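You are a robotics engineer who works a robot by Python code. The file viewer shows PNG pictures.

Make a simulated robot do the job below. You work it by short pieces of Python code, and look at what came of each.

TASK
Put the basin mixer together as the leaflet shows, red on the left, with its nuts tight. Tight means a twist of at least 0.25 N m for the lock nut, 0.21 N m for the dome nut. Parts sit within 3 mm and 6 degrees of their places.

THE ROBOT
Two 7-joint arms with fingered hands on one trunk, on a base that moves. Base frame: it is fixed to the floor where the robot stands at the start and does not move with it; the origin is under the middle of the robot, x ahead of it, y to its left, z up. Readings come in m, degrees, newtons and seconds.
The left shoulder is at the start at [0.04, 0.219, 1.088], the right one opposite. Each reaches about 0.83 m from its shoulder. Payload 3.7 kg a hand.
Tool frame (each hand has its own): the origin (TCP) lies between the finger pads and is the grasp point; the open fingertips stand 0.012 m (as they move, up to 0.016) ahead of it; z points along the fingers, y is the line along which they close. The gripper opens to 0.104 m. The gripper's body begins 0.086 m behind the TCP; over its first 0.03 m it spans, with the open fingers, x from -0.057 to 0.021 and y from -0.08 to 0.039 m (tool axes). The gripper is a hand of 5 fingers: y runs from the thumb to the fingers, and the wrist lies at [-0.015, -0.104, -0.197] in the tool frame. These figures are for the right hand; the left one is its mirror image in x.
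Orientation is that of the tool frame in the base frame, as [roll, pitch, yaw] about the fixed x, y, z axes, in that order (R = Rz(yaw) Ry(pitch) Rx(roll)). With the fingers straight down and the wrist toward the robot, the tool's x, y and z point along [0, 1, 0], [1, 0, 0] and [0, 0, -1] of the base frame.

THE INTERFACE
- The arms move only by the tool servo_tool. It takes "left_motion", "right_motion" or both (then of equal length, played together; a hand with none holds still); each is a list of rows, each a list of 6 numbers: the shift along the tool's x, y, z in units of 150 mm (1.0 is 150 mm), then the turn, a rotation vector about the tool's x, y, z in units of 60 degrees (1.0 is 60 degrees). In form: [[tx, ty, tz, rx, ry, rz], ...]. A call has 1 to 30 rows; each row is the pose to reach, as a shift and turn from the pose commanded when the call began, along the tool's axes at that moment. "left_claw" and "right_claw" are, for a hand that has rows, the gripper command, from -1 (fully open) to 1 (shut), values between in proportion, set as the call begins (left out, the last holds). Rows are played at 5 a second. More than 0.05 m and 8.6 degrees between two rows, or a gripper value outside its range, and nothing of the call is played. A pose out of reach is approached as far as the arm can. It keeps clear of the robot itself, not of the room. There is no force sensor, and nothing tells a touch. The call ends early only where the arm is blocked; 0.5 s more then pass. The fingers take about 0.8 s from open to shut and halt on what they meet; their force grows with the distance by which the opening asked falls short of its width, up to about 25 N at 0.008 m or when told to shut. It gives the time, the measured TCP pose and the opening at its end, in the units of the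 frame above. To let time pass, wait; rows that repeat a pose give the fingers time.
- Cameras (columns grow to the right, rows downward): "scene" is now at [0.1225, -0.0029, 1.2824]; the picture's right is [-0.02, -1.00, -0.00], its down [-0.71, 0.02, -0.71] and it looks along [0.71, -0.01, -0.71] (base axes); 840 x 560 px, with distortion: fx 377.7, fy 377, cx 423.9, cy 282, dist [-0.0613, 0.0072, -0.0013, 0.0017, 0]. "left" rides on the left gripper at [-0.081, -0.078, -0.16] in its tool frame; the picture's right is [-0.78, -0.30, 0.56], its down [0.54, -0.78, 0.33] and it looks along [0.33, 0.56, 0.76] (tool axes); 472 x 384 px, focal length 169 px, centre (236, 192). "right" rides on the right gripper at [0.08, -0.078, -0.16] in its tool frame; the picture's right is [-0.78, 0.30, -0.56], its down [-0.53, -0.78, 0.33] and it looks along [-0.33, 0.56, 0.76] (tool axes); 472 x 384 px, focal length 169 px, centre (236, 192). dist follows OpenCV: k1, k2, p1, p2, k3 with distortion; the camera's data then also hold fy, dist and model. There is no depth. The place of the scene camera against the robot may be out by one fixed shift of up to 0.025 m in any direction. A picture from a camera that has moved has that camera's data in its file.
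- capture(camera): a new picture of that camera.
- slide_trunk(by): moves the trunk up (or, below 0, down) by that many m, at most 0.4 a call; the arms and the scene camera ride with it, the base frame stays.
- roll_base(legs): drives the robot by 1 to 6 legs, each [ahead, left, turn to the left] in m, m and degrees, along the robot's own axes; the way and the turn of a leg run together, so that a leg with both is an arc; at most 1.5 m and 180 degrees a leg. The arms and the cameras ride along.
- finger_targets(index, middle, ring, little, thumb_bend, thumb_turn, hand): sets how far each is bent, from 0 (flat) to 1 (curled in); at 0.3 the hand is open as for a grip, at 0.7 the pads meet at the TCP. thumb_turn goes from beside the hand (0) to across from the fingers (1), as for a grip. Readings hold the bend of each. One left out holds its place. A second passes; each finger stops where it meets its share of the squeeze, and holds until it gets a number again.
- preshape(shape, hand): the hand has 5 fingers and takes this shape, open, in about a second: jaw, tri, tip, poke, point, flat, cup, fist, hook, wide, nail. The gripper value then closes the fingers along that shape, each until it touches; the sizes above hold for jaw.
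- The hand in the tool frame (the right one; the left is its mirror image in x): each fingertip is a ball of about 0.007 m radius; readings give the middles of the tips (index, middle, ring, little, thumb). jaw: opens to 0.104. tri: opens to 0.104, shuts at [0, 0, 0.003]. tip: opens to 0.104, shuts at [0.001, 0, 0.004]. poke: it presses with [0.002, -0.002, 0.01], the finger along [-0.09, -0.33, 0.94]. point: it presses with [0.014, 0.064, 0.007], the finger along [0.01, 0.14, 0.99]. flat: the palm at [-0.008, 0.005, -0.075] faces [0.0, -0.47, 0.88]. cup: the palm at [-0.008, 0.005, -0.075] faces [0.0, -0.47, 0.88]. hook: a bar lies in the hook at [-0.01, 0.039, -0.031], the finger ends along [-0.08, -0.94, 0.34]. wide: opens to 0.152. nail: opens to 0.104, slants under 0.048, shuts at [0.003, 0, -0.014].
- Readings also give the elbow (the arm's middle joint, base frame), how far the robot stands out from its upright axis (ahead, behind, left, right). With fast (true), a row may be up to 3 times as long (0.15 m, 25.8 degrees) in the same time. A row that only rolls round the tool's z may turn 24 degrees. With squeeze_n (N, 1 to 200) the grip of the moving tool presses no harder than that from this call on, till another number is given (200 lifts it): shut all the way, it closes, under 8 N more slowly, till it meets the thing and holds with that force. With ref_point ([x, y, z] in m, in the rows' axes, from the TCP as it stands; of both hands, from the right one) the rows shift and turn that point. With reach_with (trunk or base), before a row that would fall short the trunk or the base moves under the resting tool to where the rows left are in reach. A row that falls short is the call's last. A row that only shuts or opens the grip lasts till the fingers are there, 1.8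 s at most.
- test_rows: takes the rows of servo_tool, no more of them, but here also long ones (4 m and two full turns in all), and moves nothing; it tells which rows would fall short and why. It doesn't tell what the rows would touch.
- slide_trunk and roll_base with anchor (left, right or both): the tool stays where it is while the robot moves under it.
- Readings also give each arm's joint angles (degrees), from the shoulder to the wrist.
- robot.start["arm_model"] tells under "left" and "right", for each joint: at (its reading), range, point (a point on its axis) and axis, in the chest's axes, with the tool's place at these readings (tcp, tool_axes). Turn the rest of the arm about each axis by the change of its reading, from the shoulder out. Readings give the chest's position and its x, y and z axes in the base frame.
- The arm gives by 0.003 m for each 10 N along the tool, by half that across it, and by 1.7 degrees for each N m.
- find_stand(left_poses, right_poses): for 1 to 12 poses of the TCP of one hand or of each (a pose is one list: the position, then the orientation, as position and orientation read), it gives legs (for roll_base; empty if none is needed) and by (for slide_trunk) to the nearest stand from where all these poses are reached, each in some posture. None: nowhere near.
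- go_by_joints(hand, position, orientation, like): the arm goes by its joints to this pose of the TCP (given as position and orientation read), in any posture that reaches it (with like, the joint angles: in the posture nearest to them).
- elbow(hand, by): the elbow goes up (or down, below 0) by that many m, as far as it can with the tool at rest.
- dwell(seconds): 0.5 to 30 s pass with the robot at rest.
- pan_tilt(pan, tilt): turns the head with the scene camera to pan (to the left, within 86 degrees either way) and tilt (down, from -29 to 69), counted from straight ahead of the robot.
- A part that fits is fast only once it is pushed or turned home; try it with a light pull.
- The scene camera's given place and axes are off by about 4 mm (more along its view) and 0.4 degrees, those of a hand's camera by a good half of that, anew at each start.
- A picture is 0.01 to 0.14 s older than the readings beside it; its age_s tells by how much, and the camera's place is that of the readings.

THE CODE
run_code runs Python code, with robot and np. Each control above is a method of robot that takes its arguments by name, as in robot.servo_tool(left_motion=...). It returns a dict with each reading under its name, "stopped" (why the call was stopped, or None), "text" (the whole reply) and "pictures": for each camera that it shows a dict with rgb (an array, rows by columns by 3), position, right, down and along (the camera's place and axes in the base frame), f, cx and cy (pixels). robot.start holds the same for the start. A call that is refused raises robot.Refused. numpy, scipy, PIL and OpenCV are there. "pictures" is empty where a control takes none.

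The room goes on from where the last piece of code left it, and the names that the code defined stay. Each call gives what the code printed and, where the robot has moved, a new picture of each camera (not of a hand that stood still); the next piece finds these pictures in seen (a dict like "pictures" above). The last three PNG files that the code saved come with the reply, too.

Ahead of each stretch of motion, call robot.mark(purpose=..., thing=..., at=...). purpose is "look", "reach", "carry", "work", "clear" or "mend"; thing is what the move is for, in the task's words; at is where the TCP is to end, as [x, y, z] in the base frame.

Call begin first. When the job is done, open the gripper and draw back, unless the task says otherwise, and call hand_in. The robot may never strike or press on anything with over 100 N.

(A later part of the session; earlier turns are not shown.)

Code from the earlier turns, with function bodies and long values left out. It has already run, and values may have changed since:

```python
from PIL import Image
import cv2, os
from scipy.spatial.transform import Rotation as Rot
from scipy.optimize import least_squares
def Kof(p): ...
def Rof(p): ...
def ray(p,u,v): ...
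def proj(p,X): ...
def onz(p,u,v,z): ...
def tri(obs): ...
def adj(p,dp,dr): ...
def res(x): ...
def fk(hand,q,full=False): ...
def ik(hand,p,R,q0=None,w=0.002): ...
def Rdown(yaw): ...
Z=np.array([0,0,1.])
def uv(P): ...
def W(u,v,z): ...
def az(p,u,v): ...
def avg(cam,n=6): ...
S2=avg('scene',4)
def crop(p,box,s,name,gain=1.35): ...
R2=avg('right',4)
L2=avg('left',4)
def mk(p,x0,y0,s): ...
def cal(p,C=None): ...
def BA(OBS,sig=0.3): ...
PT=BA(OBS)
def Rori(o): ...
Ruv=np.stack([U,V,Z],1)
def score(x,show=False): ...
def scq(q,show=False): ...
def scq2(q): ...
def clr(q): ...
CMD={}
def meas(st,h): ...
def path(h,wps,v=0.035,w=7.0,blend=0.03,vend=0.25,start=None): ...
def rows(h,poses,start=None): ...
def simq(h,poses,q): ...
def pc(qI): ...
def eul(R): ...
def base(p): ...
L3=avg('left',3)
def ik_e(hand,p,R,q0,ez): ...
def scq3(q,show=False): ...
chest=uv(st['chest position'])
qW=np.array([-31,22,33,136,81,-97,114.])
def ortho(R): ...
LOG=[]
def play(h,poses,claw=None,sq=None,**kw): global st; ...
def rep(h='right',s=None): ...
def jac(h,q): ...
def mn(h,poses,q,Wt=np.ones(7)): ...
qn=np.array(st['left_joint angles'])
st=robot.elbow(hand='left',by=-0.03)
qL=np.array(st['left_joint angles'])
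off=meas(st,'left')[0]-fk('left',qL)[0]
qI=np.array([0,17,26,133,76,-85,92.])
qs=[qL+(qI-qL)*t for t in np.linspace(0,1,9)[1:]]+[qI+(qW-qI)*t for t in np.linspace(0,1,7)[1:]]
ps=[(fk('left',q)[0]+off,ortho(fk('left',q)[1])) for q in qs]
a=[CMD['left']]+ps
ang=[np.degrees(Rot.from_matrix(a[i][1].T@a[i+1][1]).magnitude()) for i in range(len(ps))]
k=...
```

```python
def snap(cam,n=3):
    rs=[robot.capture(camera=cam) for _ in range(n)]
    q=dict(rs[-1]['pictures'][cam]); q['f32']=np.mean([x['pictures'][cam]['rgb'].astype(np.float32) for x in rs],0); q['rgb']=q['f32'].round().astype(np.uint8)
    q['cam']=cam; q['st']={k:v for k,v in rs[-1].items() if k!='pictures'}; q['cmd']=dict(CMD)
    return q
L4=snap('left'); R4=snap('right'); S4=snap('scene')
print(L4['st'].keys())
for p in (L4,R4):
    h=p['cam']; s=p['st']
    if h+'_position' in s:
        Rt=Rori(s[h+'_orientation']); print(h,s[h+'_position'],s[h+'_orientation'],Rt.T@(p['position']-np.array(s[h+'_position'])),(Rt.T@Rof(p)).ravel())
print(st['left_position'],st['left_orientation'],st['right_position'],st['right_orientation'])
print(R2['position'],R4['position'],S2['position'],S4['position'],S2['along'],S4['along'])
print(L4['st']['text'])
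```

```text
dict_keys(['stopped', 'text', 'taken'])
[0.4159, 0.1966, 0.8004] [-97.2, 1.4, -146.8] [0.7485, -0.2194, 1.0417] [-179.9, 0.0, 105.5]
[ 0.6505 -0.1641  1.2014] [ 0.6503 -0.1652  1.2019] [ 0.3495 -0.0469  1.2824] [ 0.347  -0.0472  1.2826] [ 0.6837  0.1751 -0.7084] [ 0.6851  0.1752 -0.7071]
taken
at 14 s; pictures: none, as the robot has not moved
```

```python
from PIL import ImageDraw
from scipy.ndimage import map_coordinates, gaussian_filter
class Cam:
    """calibrated camera in table axes (u,v,z); pixel centres at i+0.5"""
    def __init__(s,p,dp=None):
        q=cal(p); s.p=p; s.o=uv(q['position'])+(0 if dp is None else dp); s.M=Ruv.T@Rof(q); s.K,s.d=Kof(p)
        s.img=p.get('f32',None)
        if s.img is None: s.img=p['rgb'].astype(np.float32)
    def pr(s,X):
        c=(np.atleast_2d(X)-s.o)@s.M; x=c[:,0]/c[:,2]; y=c[:,1]/c[:,2]
        if s.d.any():
            k1,k2,p1,p2,k3=s.d; r2=x*x+y*y; g=1+k1*r2+k2*r2*r2
            x,y=x*g+2*p1*x*y+p2*(r2+2*x*x),y*g+p1*(r2+2*y*y)+2*p2*x*y
        return np.c_[s.K[0,0]*x+s.K[0,2],s.K[1,1]*y+s.K[1,2]]
    def ray(s,u,v):
        x=cv2.undistortPoints(np.array([[[u,v]]],float),s.K,s.d)[0,0]; r=s.M@[x[0],x[1],1]; return r/np.linalg.norm(r)
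    def onz(s,u,v,z): r=s.ray(u,v); return s.o+r*(z-s.o[2])/r[2]
class View:
    def __init__(s,cam,c,half=0.04,n=760,gain=1.5,top=False):
        s.cam=cam; s.c=np.array(c,float); s.n=n; s.k=2*half/n
        a=s.c-cam.o; a/=np.linalg.norm(a)
        if top: s.ex=np.array([0,-1.,0]); s.ey=np.array([-1.,0,0])
        else:
            s.ex=np.cross(a,Z); s.ex/=np.linalg.norm(s.ex); s.ey=np.cross(a,s.ex)
        s.nrm=np.cross(s.ex,s.ey)
        g=(np.arange(n)+0.5-n/2)*s.k; X=s.c+g[None,:,None]*s.ex+g[:,None,None]*s.ey
        px=cam.pr(X.reshape(-1,3)).reshape(n,n,2)-0.5
        im=cv2.remap(cam.img,px[...,0].astype(np.float32),px[...,1].astype(np.float32),cv2.INTER_LANCZOS4)
        s.raw=im; s.im=Image.fromarray(np.clip(255*(np.clip(im,0,None)*gain/255)**0.85,0,255).astype(np.uint8)); s.dr=ImageDraw.Draw(s.im)
    def pr(s,X):
        X=np.atleast_2d(X); d=X-s.cam.o; t=((s.c-s.cam.o)@s.nrm)/(d@s.nrm); Y=s.cam.o+d*t[:,None]-s.c
        return np.c_[Y@s.ex,Y@s.ey]/s.k+s.n/2
    def pt(s,x,y): return s.c+((x-s.n/2)*s.ex+(y-s.n/2)*s.ey)*s.k
    def px(s,x,y): return s.cam.pr(s.pt(x,y))[0]
    def onz(s,x,y,z): r=s.pt(x,y)-s.cam.o; return s.cam.o+r*(z-s.cam.o[2])/r[2]
    def dots(s,X,col=(0,255,0),r=0.8):
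        for x,y in s.pr(X): s.dr.ellipse([x-r,y-r,x+r,y+r],fill=col)
        return s
def show(vs,name='a.png',cols=2):
    ims=[v.im if hasattr(v,'cam') else v for v in vs]; w=max(i.width for i in ims); h=max(i.height for i in ims); cols=min(cols,len(ims))
    o=Image.new('RGB',(w*cols,h*((len(ims)+cols-1)//cols)))
    for i,m in enumerate(ims): o.paste(m,((i%cols)*w,(i//cols)*h))
    o.save(name)
cL=Cam(L4); cS=Cam(S4)
show([View(cL,(0.6,0.08,0.80),0.035),View(cL,(0.6,-0.02,0.82),0.055),View(cS,(0.6,0.08,0.80),0.035),View(cS,(0.6,-0.02,0.82),0.055)])
show([View(cL,(0.6,-0.05,0.82),0.2,n=1200)],'b.png')
```

```text
at 14 s; pictures: a.png, b.png
```

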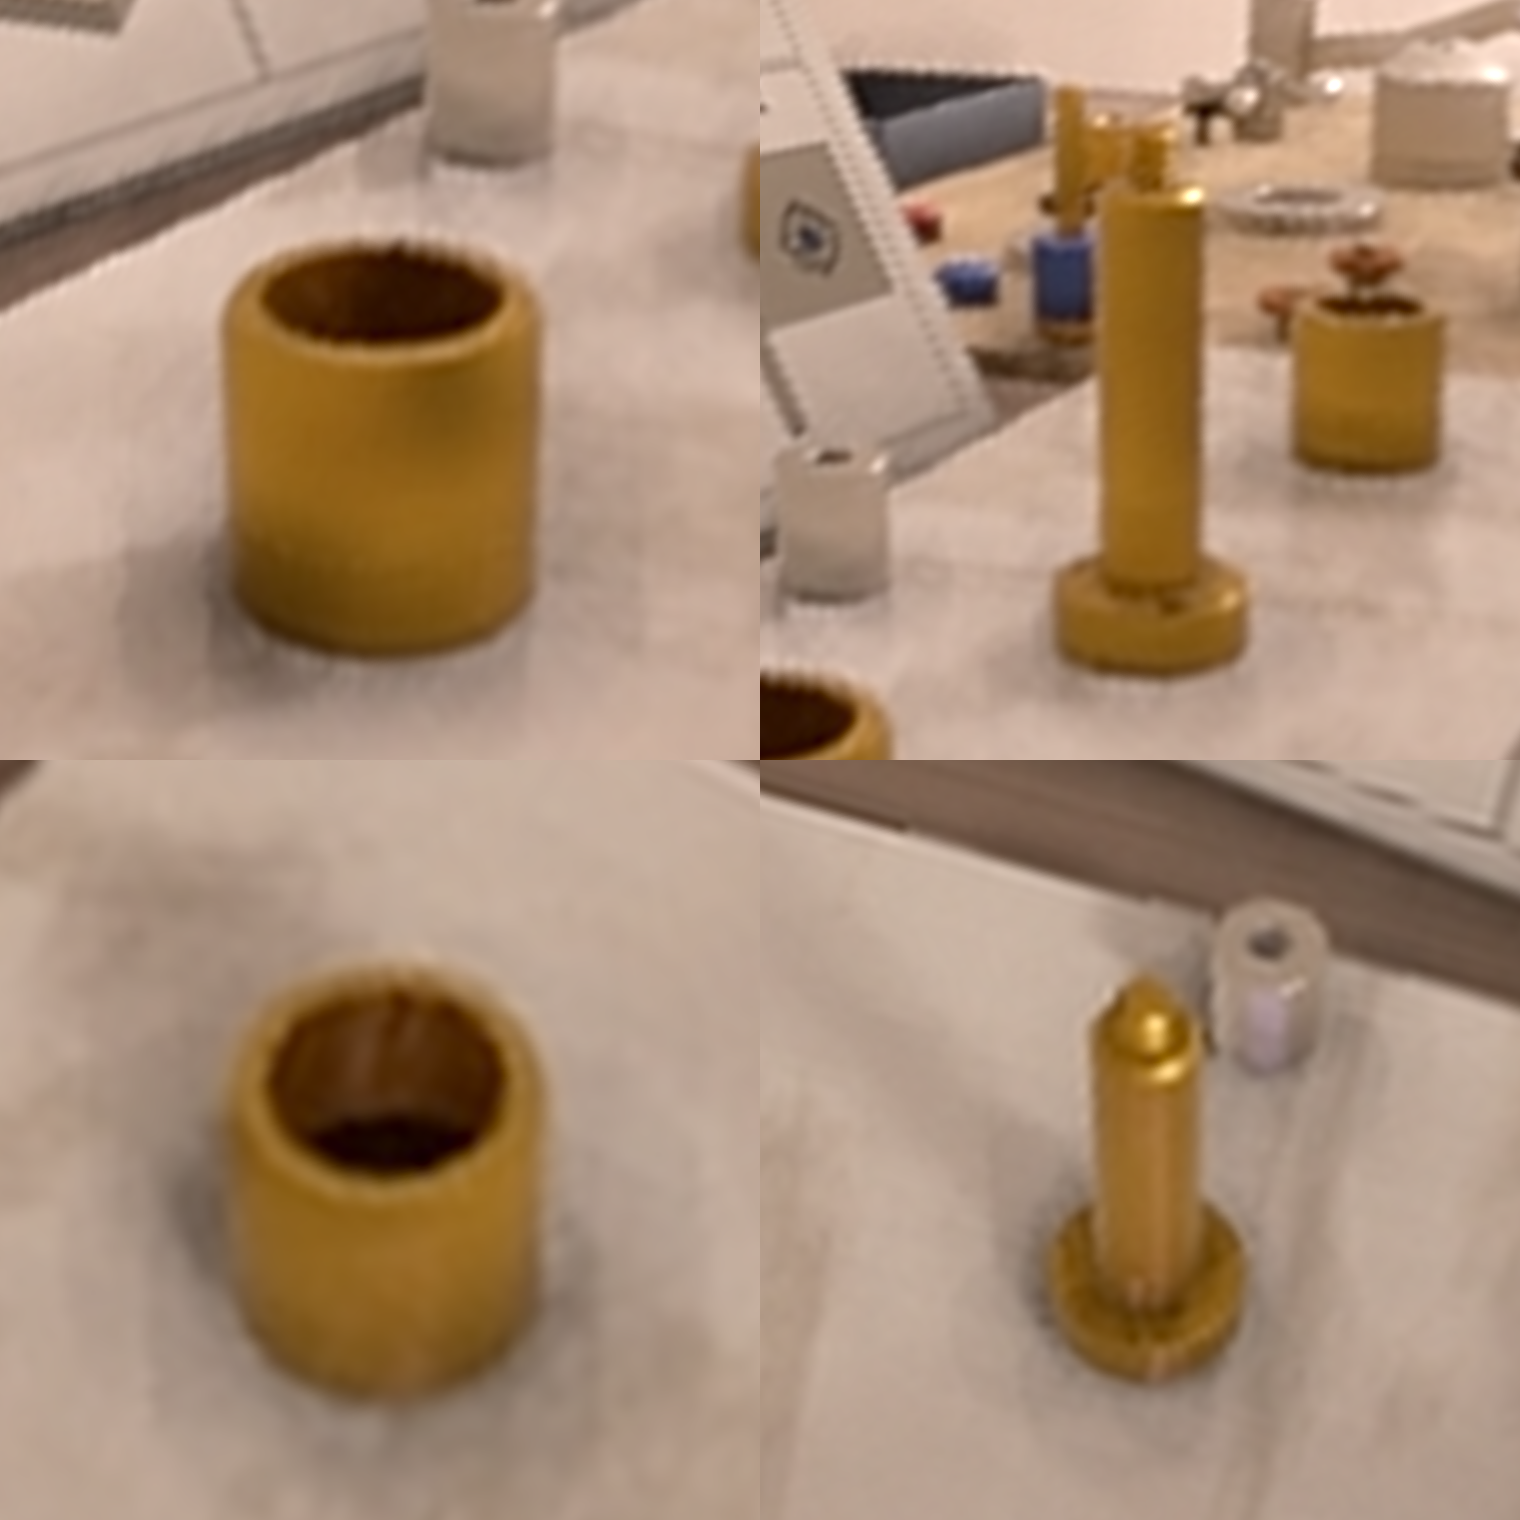

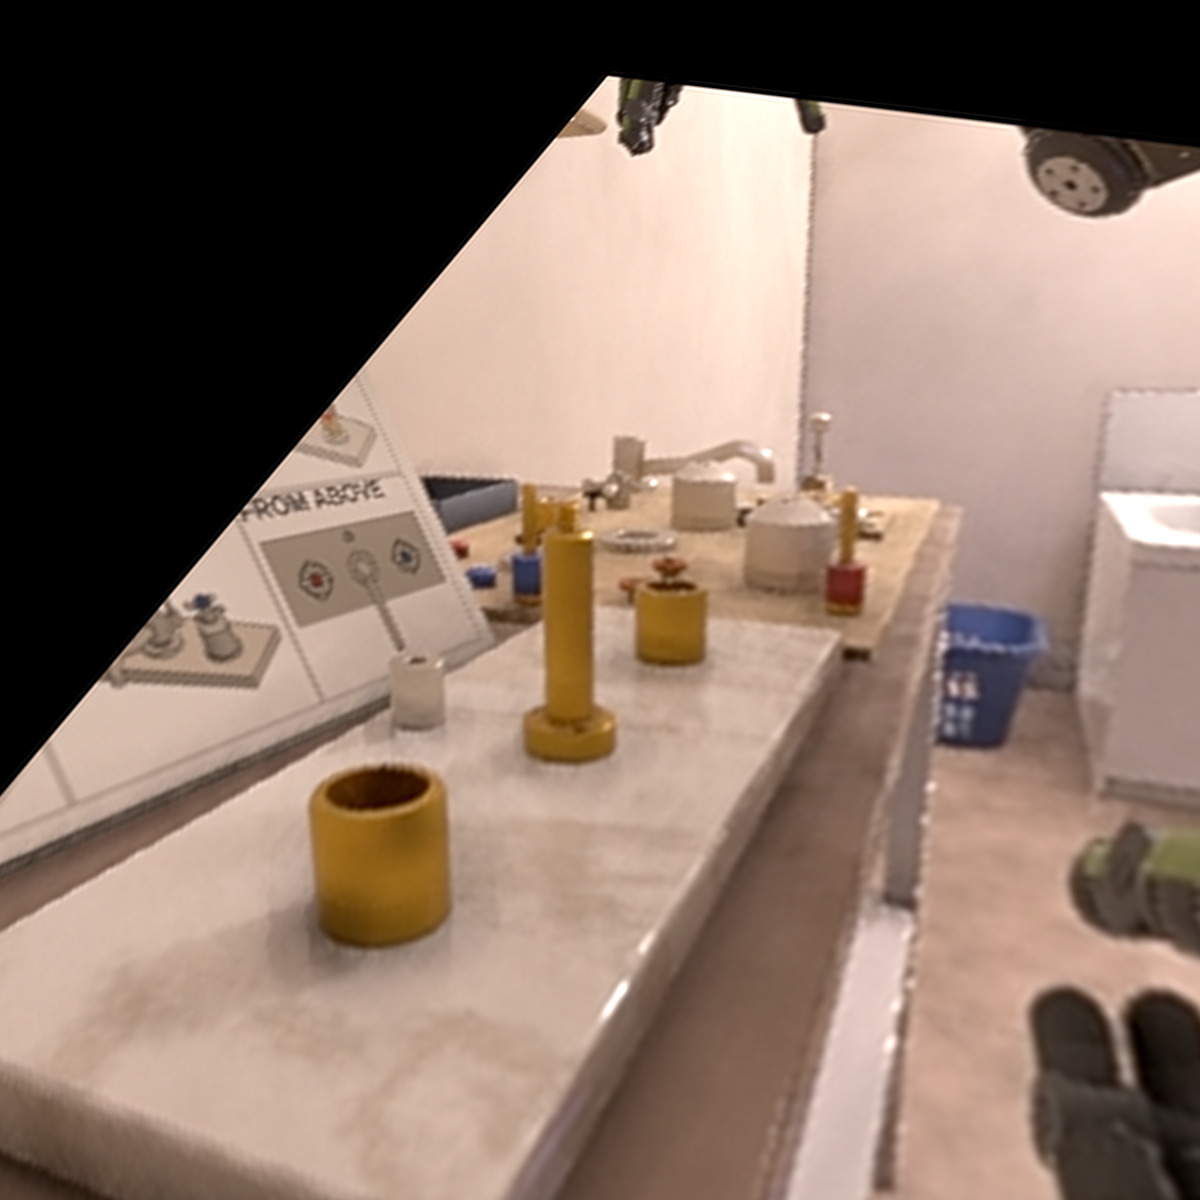

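```python
def _g(P,a): return eval(a,{},P) if isinstance(a,str) else a
def mpts(obj,P,cam):
    """obj=(prefix,[edges]); edge=('c',r,z,arc) or ('s',r,z0,z1)"""
    pre,E=obj; c=np.array([P[pre+'x'],P[pre+'y'],P[pre+'z']]); a=np.array([P.get(pre+'a',0),P.get(pre+'b',0),1.]); a/=np.linalg.norm(a)
    X=[];T=[]
    for e in E:
        r=_g(P,e[1]); z=_g(P,e[2]); d=cam.o-(c+a*z); e1=d-a*(d@a); D=np.linalg.norm(e1); e1/=D; e2=np.cross(a,e1)
        if e[0]=='c':
            arc={'all':(0,350),'near':(-75,75),'far':(105,255)}.get(e[3],e[3]) if isinstance(e[3],str) else e[3]
            t=np.radians(np.arange(arc[0],arc[1]+1,10.))[:,None]
            X.append(c+a*z+r*(np.cos(t)*e1+np.sin(t)*e2)); T.append(-np.sin(t)*e1+np.cos(t)*e2)
        else:
            z1=_g(P,e[3]); th=np.arccos(min(0.99,r/D)); zz=np.linspace(z,z1,8)[:,None]
            for sg in (e[4] if len(e)>4 else (1,-1)):
                X.append(c+a*zz+r*(np.cos(th)*e1+sg*np.sin(th)*e2)); T.append(np.tile(a,(8,1)))
    return np.vstack(X),np.vstack(T)
def findedge(cam,X,T,w):
    p=cam.pr(X); t=cam.pr(X+T*1e-4)-p; t/=np.linalg.norm(t,axis=1)[:,None]+1e-12; n=np.c_[-t[:,1],t[:,0]]
    s=np.arange(-2*w-1,2*w+1.01,0.1); prof=0
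    if not hasattr(cam,'sp'):
        from scipy.ndimage import spline_filter
        cam.sp=[spline_filter(cam.img[...,k].astype(float)) for k in range(3)]
    for o in (-0.6,0,0.6):
        q=p[:,None]+n[:,None]*s[None,:,None]+t[:,None]*o-0.5
        prof=prof+np.stack([map_coordinates(cam.sp[k],[q[...,1],q[...,0]],order=3,prefilter=False) for k in range(3)],-1)/3
    g=np.linalg.norm(prof[:,8:]-prof[:,:-8],axis=2)/0.8; s=s[4:-4]
    pk=np.zeros_like(g,bool); pk[:,1:-1]=(g[:,1:-1]>=g[:,:-2])&(g[:,1:-1]>g[:,2:])
    sc=np.where(pk,np.sqrt(g)*np.exp(-0.5*(s/w)**2),0); i=sc.argmax(1); G=g[np.arange(len(i)),i]
    wt=np.clip(G/12,0,1)*(sc.max(1)>0)*(np.abs(s[i])<1.6*w)
    return p+n*s[i][:,None],n,wt
def fit(items,P0,sig,ws=(1.5,1.0,0.7,0.6),cs=0.0,verbose=True):
    """items: list of (cam,obj). sig: name->prior sigma. cs: prior of camera shift"""
    P=dict(P0); ks=list(sig); cams=list({id(c):c for c,o in items}.values()); o0=[c.o.copy() for c in cams]
    x=np.zeros(len(ks)+(3*len(cams) if cs else 0)); sg=np.r_[[sig[k] for k in ks],[cs]*(len(x)-len(ks))]
    def setx(x):
        for k,v in zip(ks,x): P[k]=P0[k]+v
        if cs:
            for i,c in enumerate(cams): c.o=o0[i]+x[len(ks)+3*i:len(ks)+3*i+3]
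    for w in ws:
        setx(x); D=[findedge(c,*mpts(o,P,c),w) for c,o in items]
        def res(x):
            setx(x); return np.concatenate([((c.pr(mpts(o,P,c)[0])-q)*n).sum(1)*wt/0.3 for (c,o),(q,n,wt) in zip(items,D)])
        def res2(x):
            r=res(x); return np.r_[np.sign(r)*np.sqrt(np.log1p(r*r))*0.7,x/sg]
        f=least_squares(res2,x,x_scale=sg,diff_step=None,max_nfev=15); x=f.x
    r=res(x); sd=np.sqrt(np.diag(np.linalg.inv(f.jac.T@f.jac)))
    if verbose:
        print(' '.join('%s=%.1f(%.1f)'%(k,P[k]*1000,s*1000) for k,s in zip(ks,sd)),'| med res %.2f px'%(np.median(np.abs(r[r!=0]))*0.3))
        if cs: print('cam shifts mm',(x[len(ks):].reshape(-1,3)*1000).round(1).tolist())
    return P
def ov(cam,objs,P,c=None,half=0.04,n=760,**k):
    pre=objs[0][0]; c=c if c is not None else (P[pre+'x'],P[pre+'y'],P[pre+'z'])
    v=View(cam,c,half,n,**k)
    for o,col in zip(objs,[(0,255,0),(0,255,255),(255,0,255),(255,255,0)]*3): v.dots(mpts(o,P,cam)[0],col,1.0)
    return v
stub=lambda p:(p,[('c','ri','hs','all'),('s','ro',0.003,'hs-0.003'),('c','ro',0,'near')])
post=('M',[('s','rp',0.014,'hp-0.004'),('c','rc',0,'near'),('s','rc',0.001,0.007)])
guide=('G',[('s','rg',0.002,0.018),('c','rg',0,'near'),('c',0.003,'hg','all')])
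P=dict(Lx=.6,Ly=.0804,Lz=.779,Mx=.599,My=-.021,Mz=.779,Rx=.598,Ry=-.122,Rz=.779,Gx=.6554,Gy=-.0212,Gz=.779,ri=.011,ro=.0145,hs=.03,rp=.0075,hp=.066,rc=.0145,rg=.009,hg=.02)
cL=Cam(L4);cS=Cam(S4);cL2=Cam(L2);cL3=Cam(L3)
top=lambda p:(p,[('c','ri','hs','all')])
items=[(c,o) for c in (cL,cS) for o in (stub('L'),stub('R'),post,guide)]+[(c,top(k)) for c in (cL2,cL3) for k in 'LR']
P=fit(items,P,{k:0.003 for k in P},cs=0.001)
SL=dict(P)
show([ov(c,[o],P,(P[o[0]+'x'],P[o[0]+'y'],.80),h,500) for c in (cL,cS,cL3) for o,h in ((stub('L'),.03),(post,.06),(stub('R'),.03))],cols=3)
```

```text
Lx=600.0(0.5) Ly=80.3(0.5) Lz=779.5(0.8) Mx=599.1(0.5) My=-20.8(0.5) Mz=779.6(0.8) Rx=598.6(0.5) Ry=-122.4(0.6) Rz=779.4(0.8) Gx=654.8(0.5) Gy=-21.8(0.5) Gz=779.4(0.8) ri=10.9(0.1) ro=14.6(0.1) hs=29.7(0.2) rp=7.7(0.1) hp=66.0(3.0) rc=14.7(0.1) rg=8.9(0.1) hg=21.6(0.2) | med res 0.11 px
cam shifts mm [[0.6, -0.0, 0.3], [-0.3, 0.5, 1.4], [0.1, -1.4, -1.3], [-0.4, 1.0, -0.6]]
at 14 s; pictures: a.png
```

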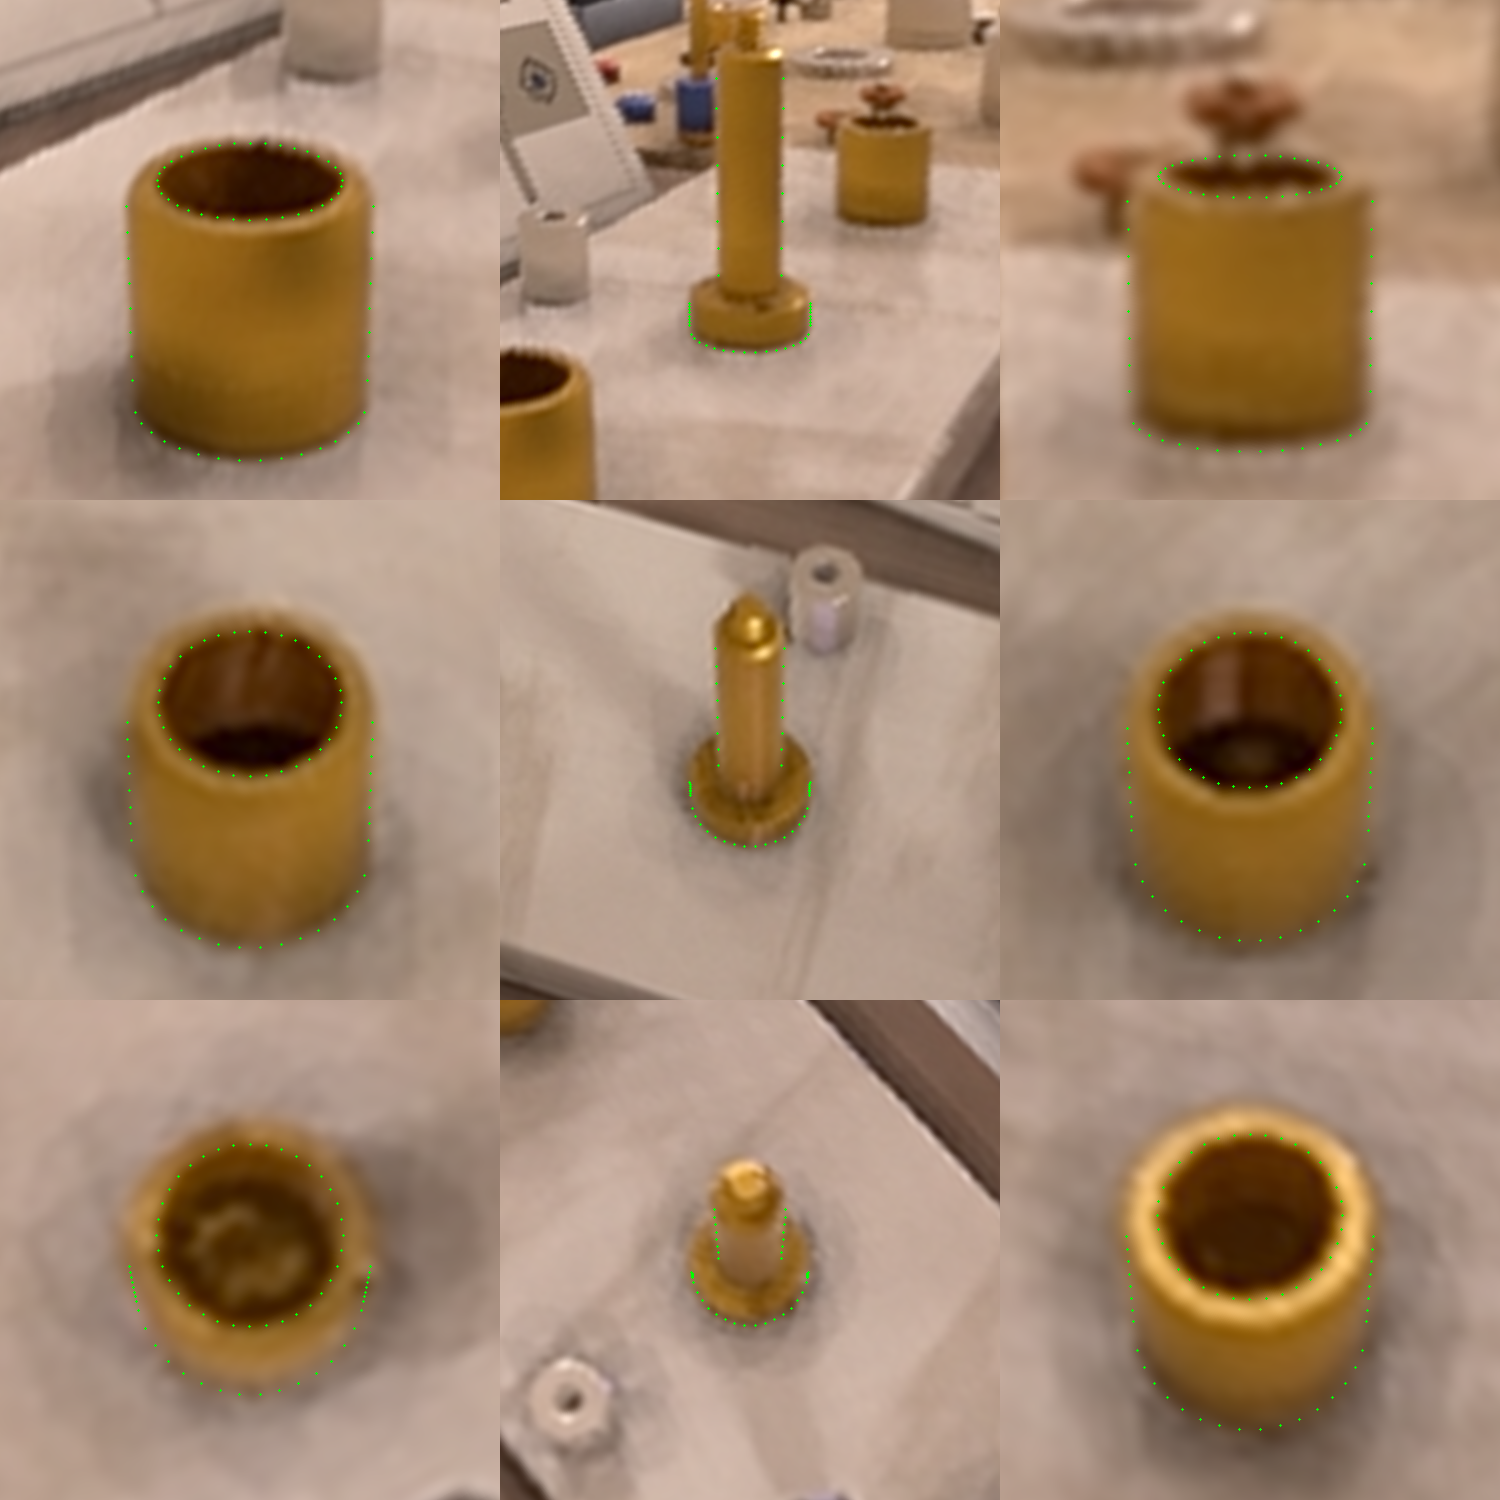

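```python
cR=Cam(R4)
def seed(P,pre,name,z): P[pre+'x'],P[pre+'y']=uv(PT[name])[:2]; P[pre+'z']=z
B=dict(fo=.029,fi=.0155,fh=.008,oo=.014,oi=.008,oh=.005,nr=.0175,nh=.022,ni=.0048,br=.027,bh=.04,bt=.05,bi=.005,dr=.015,dh=.009,kr=.0085,kh=.006,cr=.0102,ch=.026,sr=.004,sh=.064,wr=.011,wh=.011)
for pre,n in dict(f1='fl1',f2='fl2',f3='fl3',o1='oring1',o2='oring2',n1='nut1',n2='nut2',b1='bell1',b2='bell2',d='dome',kr_='redcap',kb='bluecap',cr_='redtip',cb='bluetip',w1='wash1',w2='wash2').items(): seed(B,pre,n,0.7655)
flange=lambda p:(p,[('c','fi','fh','all'),('c','fo','fh','far'),('c','fo',0,'near')])
oring=lambda p:(p,[('c','oo','oh*.7','far'),('c','oo','oh*.3','near'),('c','oi','oh*.7','near'),('c','oi','oh*.3','far')])
nut=lambda p:(p,[('c','ni','nh','all'),('c','nr','nh','far'),('c','nr',0,'near'),('s','nr',.002,'nh-.002')])
bell=lambda p:(p,[('c','bi','bt','all'),('c','br','bh','all'),('c','br',0,'near')])
dome=lambda p:(p,[('c','dr','dh','far'),('c','dr',0,'near')])
cap=lambda p:(p,[('c','kr','kh','far'),('c','kr',0,'near')])
cart=lambda p:(p,[('c','cr','ch','far'),('s','cr',.007,'ch'),('s','sr',.04,'sh-.003'),('c','sr','sh','far')])
wash=lambda p:(p,[('c','wr','wh','far'),('c','wr','wh-.002','near')])
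objs=[flange('f1'),flange('f2'),flange('f3'),oring('o1'),oring('o2'),nut('n1'),nut('n2'),bell('b1'),bell('b2'),dome('d'),cap('kr_'),cap('kb'),cart('cr_'),cart('cb'),wash('w1'),wash('w2')]
items=[(cS,o) for o in objs]+[(cR,o) for o in objs if o[0] not in('f3','o2','n2','cr_')]+[(cL3,o) for o in objs if o[0] in('f1','o1','n1','kb','kr_','w1','w2')]+[(cL2,o) for o in objs if o[0] in('d','kb','kr_','cb')]
sig={k:(0.0007 if k.endswith('z') else 0.003) for k in B}
B=fit(items,B,sig,cs=0.001)
show([ov(cS,[o],B,(B[o[0]+'x'],B[o[0]+'y'],.785 if o[0][0] in 'bc' else .772),.045 if o[0][0] in 'bcf' else .025,380) for o in objs],cols=4)
show([ov(cR,[o],B,(B[o[0]+'x'],B[o[0]+'y'],.785 if o[0][0] in 'bc' else .772),.045 if o[0][0] in 'bcf' else .025,380) for o in objs],'b.png',cols=4)
```

```text
fo=29.1(0.1) fi=15.0(0.1) fh=8.5(0.3) oo=14.5(0.2) oi=8.1(0.2) oh=8.2(0.9) nr=17.8(0.1) nh=22.1(0.3) ni=3.6(0.1) br=25.1(0.1) bh=40.7(0.4) bt=50.7(0.4) bi=4.2(0.1) dr=16.2(0.3) dh=14.0(1.0) kr=9.9(0.2) kh=7.3(0.5) cr=10.3(0.1) ch=27.6(0.8) sr=4.1(0.1) sh=65.2(0.8) wr=10.2(0.1) wh=14.2(0.6) f1x=743.0(0.5) f1y=-311.0(0.5) f1z=765.5(0.4) f2x=710.3(0.5) f2y=-397.2(0.5) f2z=765.6(0.5) f3x=700.1(0.7) f3y=-574.7(0.9) f3z=765.6(0.7) o1x=783.6(0.5) o1y=-382.1(0.5) o1z=764.6(0.5) o2x=829.1(0.9) o2y=-620.1(1.0) o2z=765.3(0.7) n1x=802.3(0.5) n1y=-448.1(0.5) n1z=765.0(0.4) n2x=609.4(0.6) n2y=-550.4(0.8) n2z=765.4(0.7) b1x=589.1(0.4) b1y=-320.4(0.5) b1z=764.9(0.4) b2x=688.7(0.5) b2y=-491.7(0.6) b2z=765.1(0.4) dx=810.0(0.6) dy=-263.9(0.5) dz=765.6(0.5) kr_x=813.1(0.5) kr_y=-318.6(0.5) kr_z=766.0(0.4) kbx=756.1(0.5) kby=-250.3(0.5) kbz=766.0(0.4) cr_x=548.4(0.7) cr_y=-265.9(0.6) cr_z=765.6(0.7) cbx=712.1(0.5) cby=-227.2(0.4) cbz=765.6(0.7) w1x=656.1(0.5) w1y=-247.2(0.5) w1z=765.2(0.5) w2x=655.5(0.5) w2y=-301.9(0.5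) w2z=765.9(0.5) | med res 0.13 px
cam shifts mm [[0.6, -0.1, -0.4], [0.2, 1.2, 0.1], [-0.4, -0.1, 1.3], [0.0, -1.4, 1.2]]
at 14 s; pictures: a.png, b.png
```

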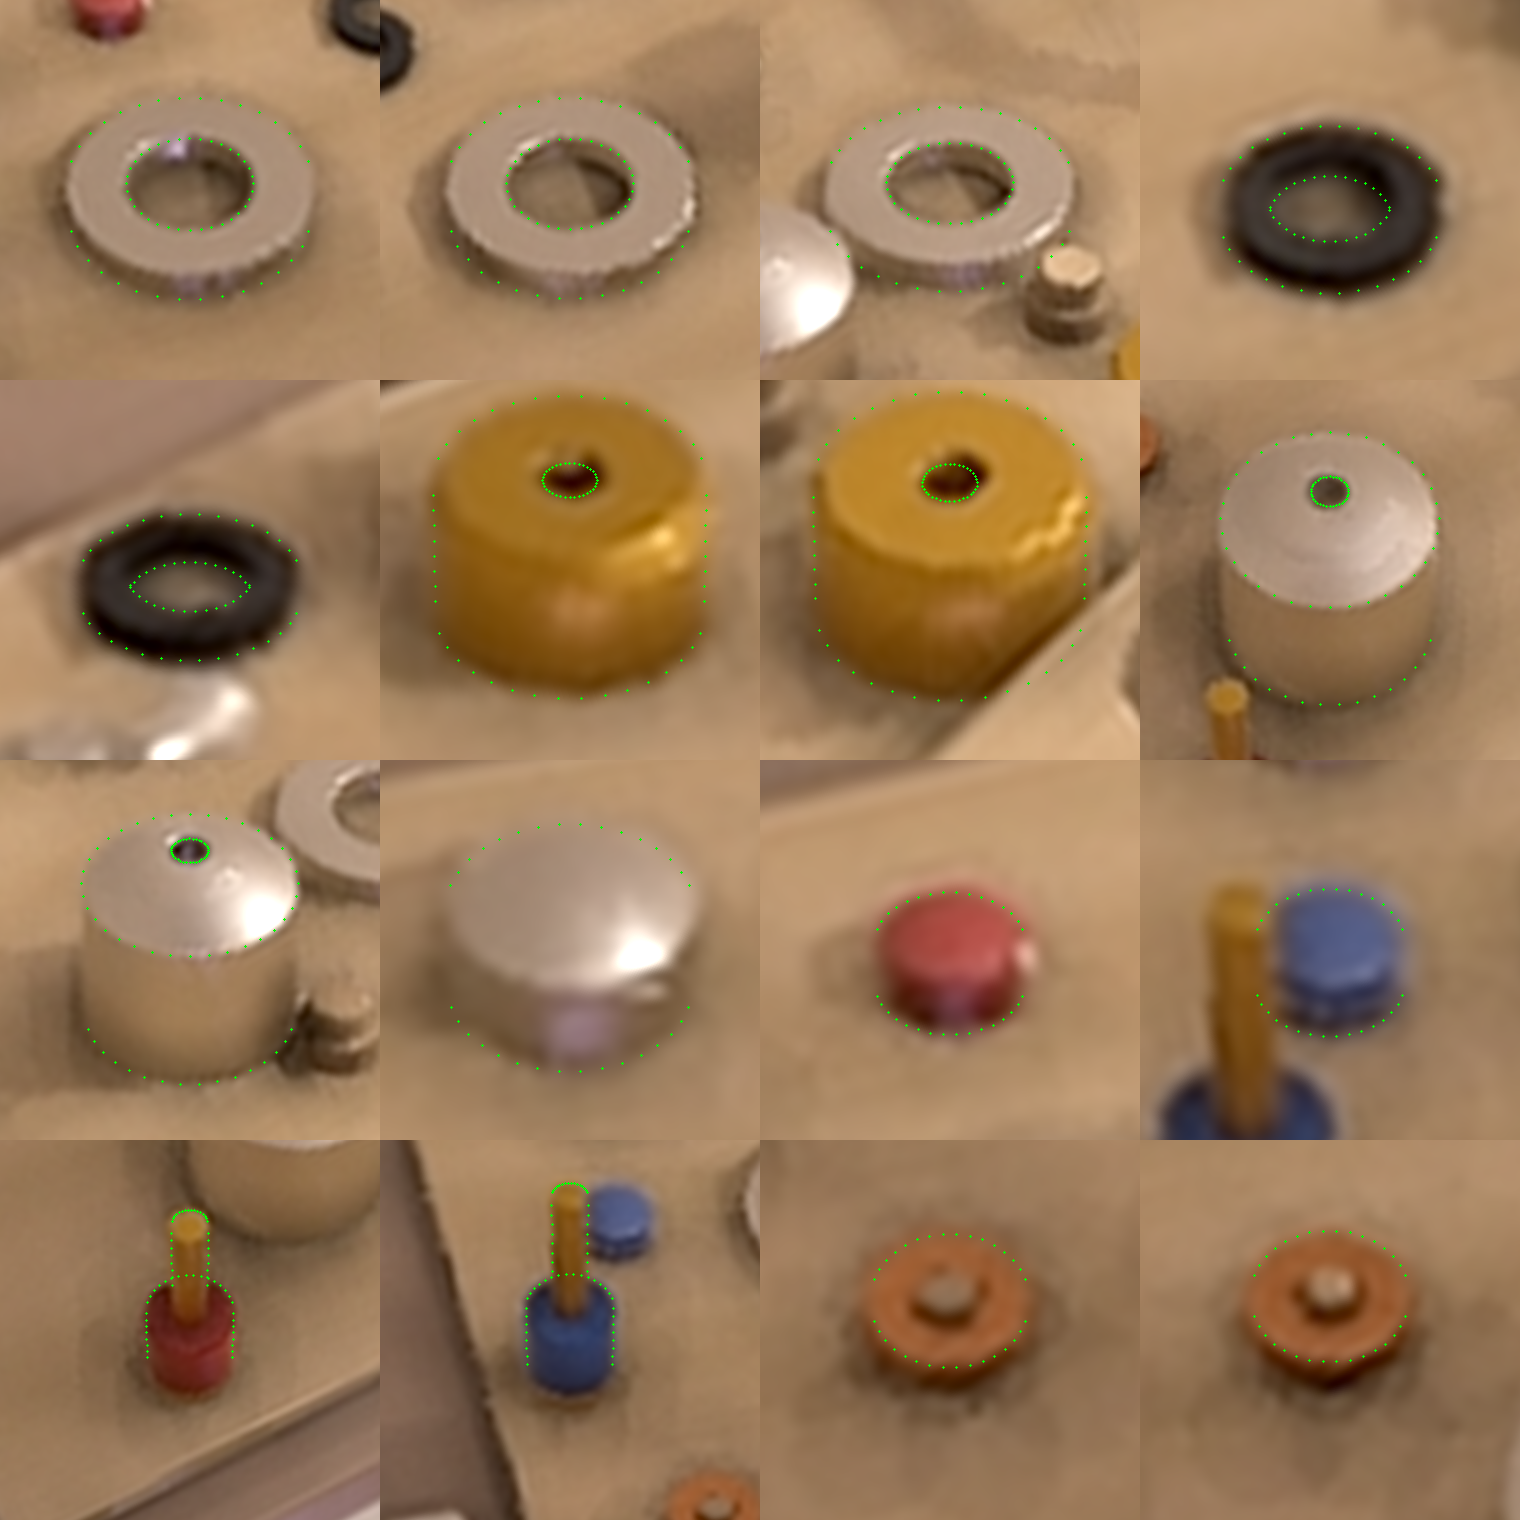

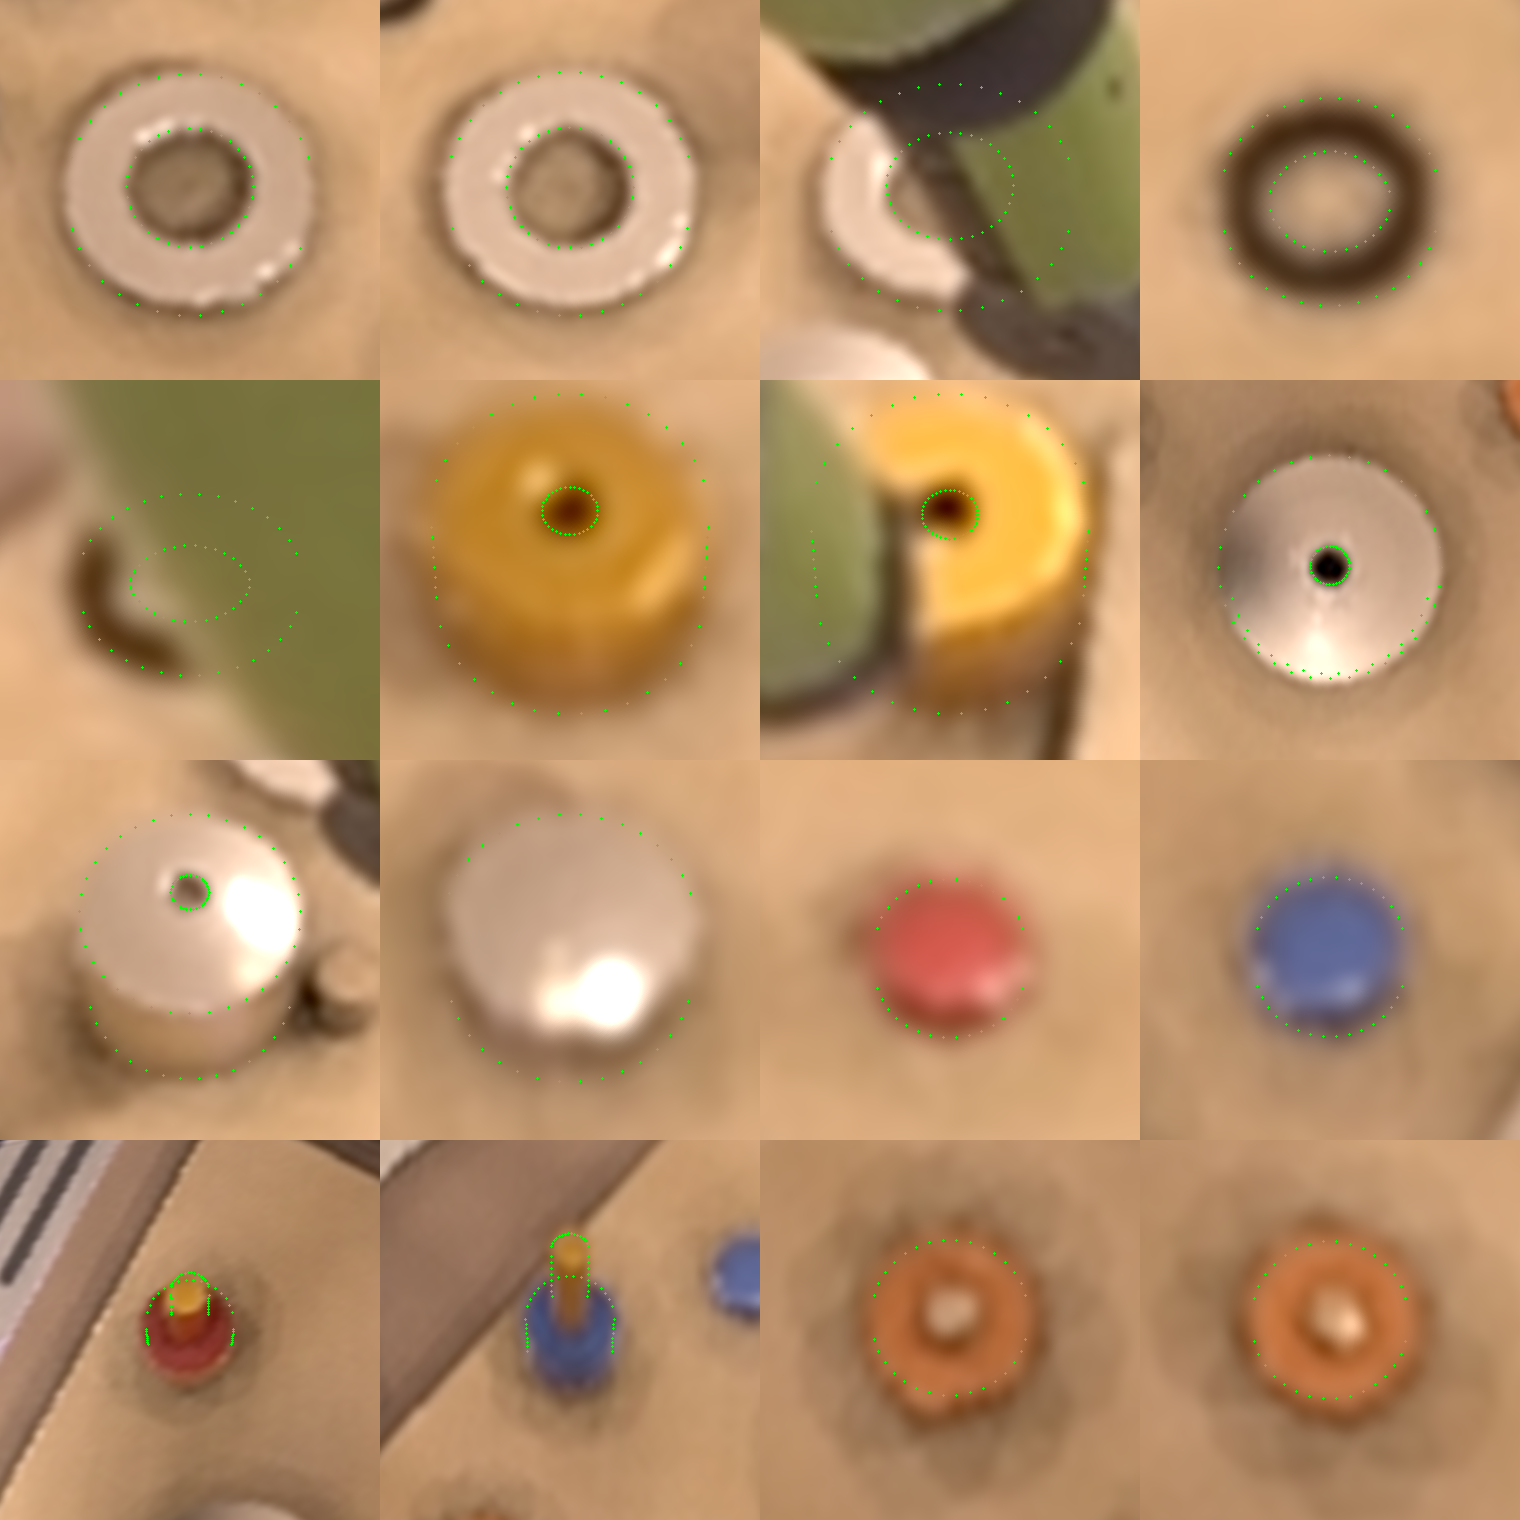

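```python
robot.mark(purpose="reach",thing="flange",at=base((0.743,-0.311,0.782)))
st=robot.preshape(shape='tri',hand='right')
print(st['right_fingertips'],st['right_bend'],st['right_grip_width']); rep()
for l in LOG[-1:]: print(l[4:])
```

```text
[[0.0073, 0.0581, 0.0029], [-0.0087, 0.059, 0.0044], [-0.0247, -0.0074, -0.0527], [-0.0358, -0.0092, -0.056], [0.0006, -0.0587, 0.002]] [0.31, 0.3, 0.93, 0.92, 0.3, 0.97] 0.1022
right t 15.2 at [ 0.6623 -0.4133  1.0412] err mm [-0.3 -0.4  0.6] rot [-0.1 -0.1 -0. ] w 0.1022 elb [ 0.427 -0.61   1.055] q [75, 56, -38, 116, -112, 105, -136]
(0.0111, [[-0.0059, 0.012, 0.0034], [0.0105, 0.0118, 0.0038], [0.0271, 0.0131, -0.0005], [0.0432, 0.0157, -0.0119], [0.0001, -0.0134, 0.0035]], 'jaw')
at 15 s; pictures: scene
```

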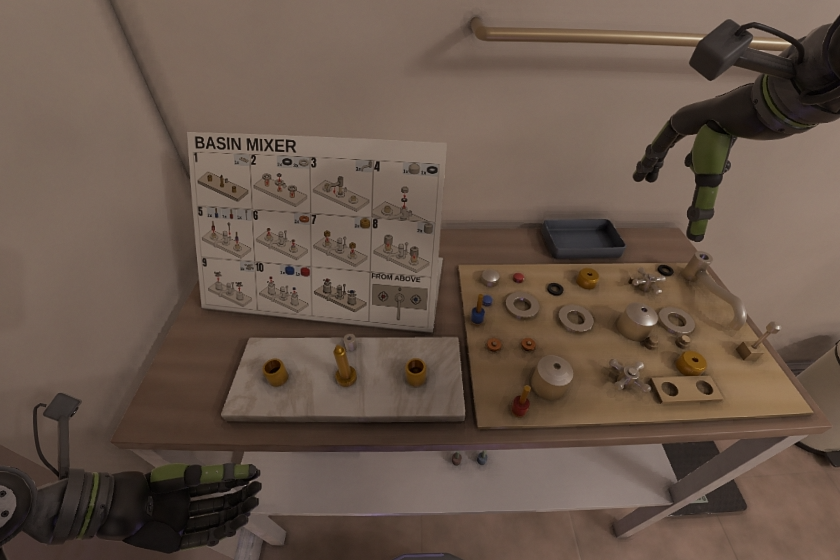

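```python
def cl(w): return float(np.clip(1-w/0.0515,-1,1))
def go(wps,claw=None,sq=None,h='right',r=True,**k):
    play(h,path(h,wps,**k),claw,sq)
    if r: rep(h)
def tips(): return np.array(st['right_fingertips'])
def xy(D,pre): return np.array([D[pre+'x'],D[pre+'y']])
def P3(a,z): return np.array([a[0],a[1],z])
f=xy(B,'f1')
go([(P3(f,0.85),Rdown(10)),(P3(f,0.805),None,0.025)],claw=cl(0.072))
print(tips())
c1=Cam(snap('right')); c2=Cam(snap('scene'))
show([ov(c1,[flange('f1')],B,half=0.08),ov(c2,[flange('f1')],B,half=0.08)])
```

```text
right t 18.3 at [ 0.7433 -0.3102  0.8048] err mm [ 0.3  0.8 -0.2] rot [-0.1  -0.02 -0.  ] w 0.0727 elb [ 0.45  -0.559  0.96 ] q [56, 43, -60, 104, -137, 72, -136]
[[ 0.008   0.0425  0.0035]
 [-0.0081  0.0428  0.0044]
 [-0.0234 -0.0066 -0.0559]
 [-0.0359 -0.0075 -0.0608]
 [-0.0006 -0.0444  0.0028]]
at 18 s; pictures: scene, right, a.png
```

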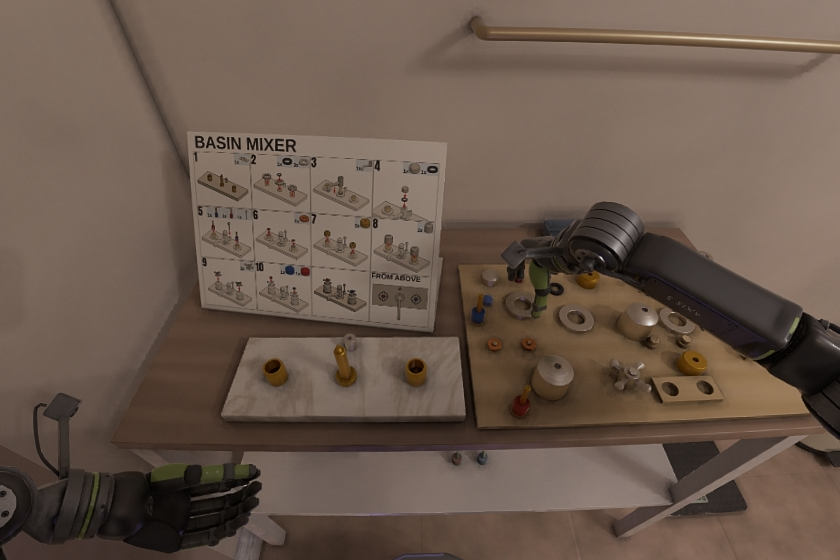

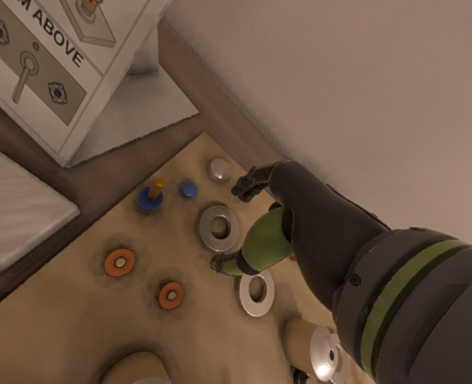

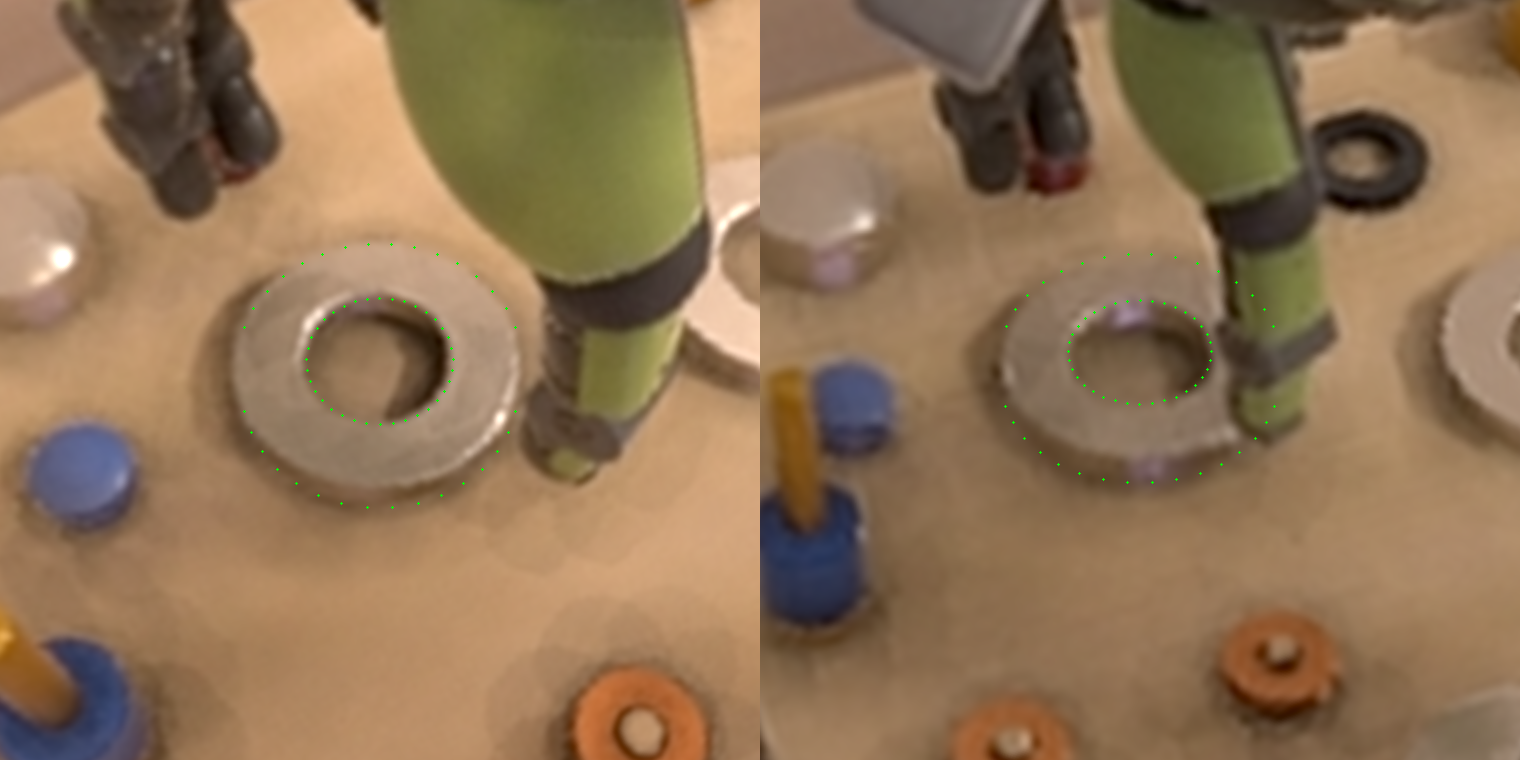

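```python
def hold(n=1,claw=None,sq=None,h='right'):
    play(h,[CMD[h]]*n,claw,sq); rep(h)
go([(P3(f,0.7762),None,0.012)]); print(tips())
hold(1,claw=1,sq=10); print(tips())
c0=Cam(snap('right'))
robot.mark(purpose="carry",thing="flange",at=base((SL['Lx'],SL['Ly'],0.791)))
go([(P3(f,0.80),None,0.01)]); print(tips())
c1=Cam(snap('right')); c2=Cam(snap('scene'))
Bp=dict(B); Bp['f1z']+=0.80-0.7762
show([ov(c0,[flange('f1')],B,half=0.06),ov(c1,[flange('f1')],Bp,half=0.06),ov(c2,[flange('f1')],Bp,half=0.06)])
```

```text
right t 19.7 at [ 0.7438 -0.3106  0.7795] err mm [0.7 0.4 3.3] rot [-0.05 -0.31  0.1 ] w 0.0724 elb [ 0.444 -0.557  0.947] q [54, 43, -61, 102, -140, 69, -136]
[[ 0.008   0.0425  0.0035]
 [-0.0081  0.0428  0.0044]
 [-0.0234 -0.0066 -0.0559]
 [-0.0359 -0.0075 -0.0608]
 [-0.0006 -0.0444  0.0028]]
right t 20.4 at [ 0.7437 -0.3101  0.7799] err mm [0.6 0.9 3.7] rot [ 0.05 -0.3   0.2 ] w 0.0616 elb [ 0.444 -0.557  0.947] q [54, 43, -61, 102, -140, 69, -136]
[[ 0.0092  0.0354  0.0035]
 [-0.0085  0.0393  0.0037]
 [-0.0234 -0.0066 -0.0559]
 [-0.0359 -0.0075 -0.0608]
 [ 0.0004 -0.0386  0.0031]]
right t 21.9 at [ 0.7423 -0.3106  0.8009] err mm [-0.7  0.4  0.9] rot [-0.   0.   0.2] w 0.0244 elb [ 0.446 -0.561  0.959] q [56, 43, -61, 103, -138, 72, -136]
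[[ 0.0092  0.0182  0.0046]
 [-0.0092  0.0186  0.0041]
 [-0.0255 -0.0062 -0.0548]
 [-0.0361 -0.0085 -0.0622]
 [ 0.0003 -0.0205  0.0035]]
at 22 s; pictures: scene, right, a.png
```

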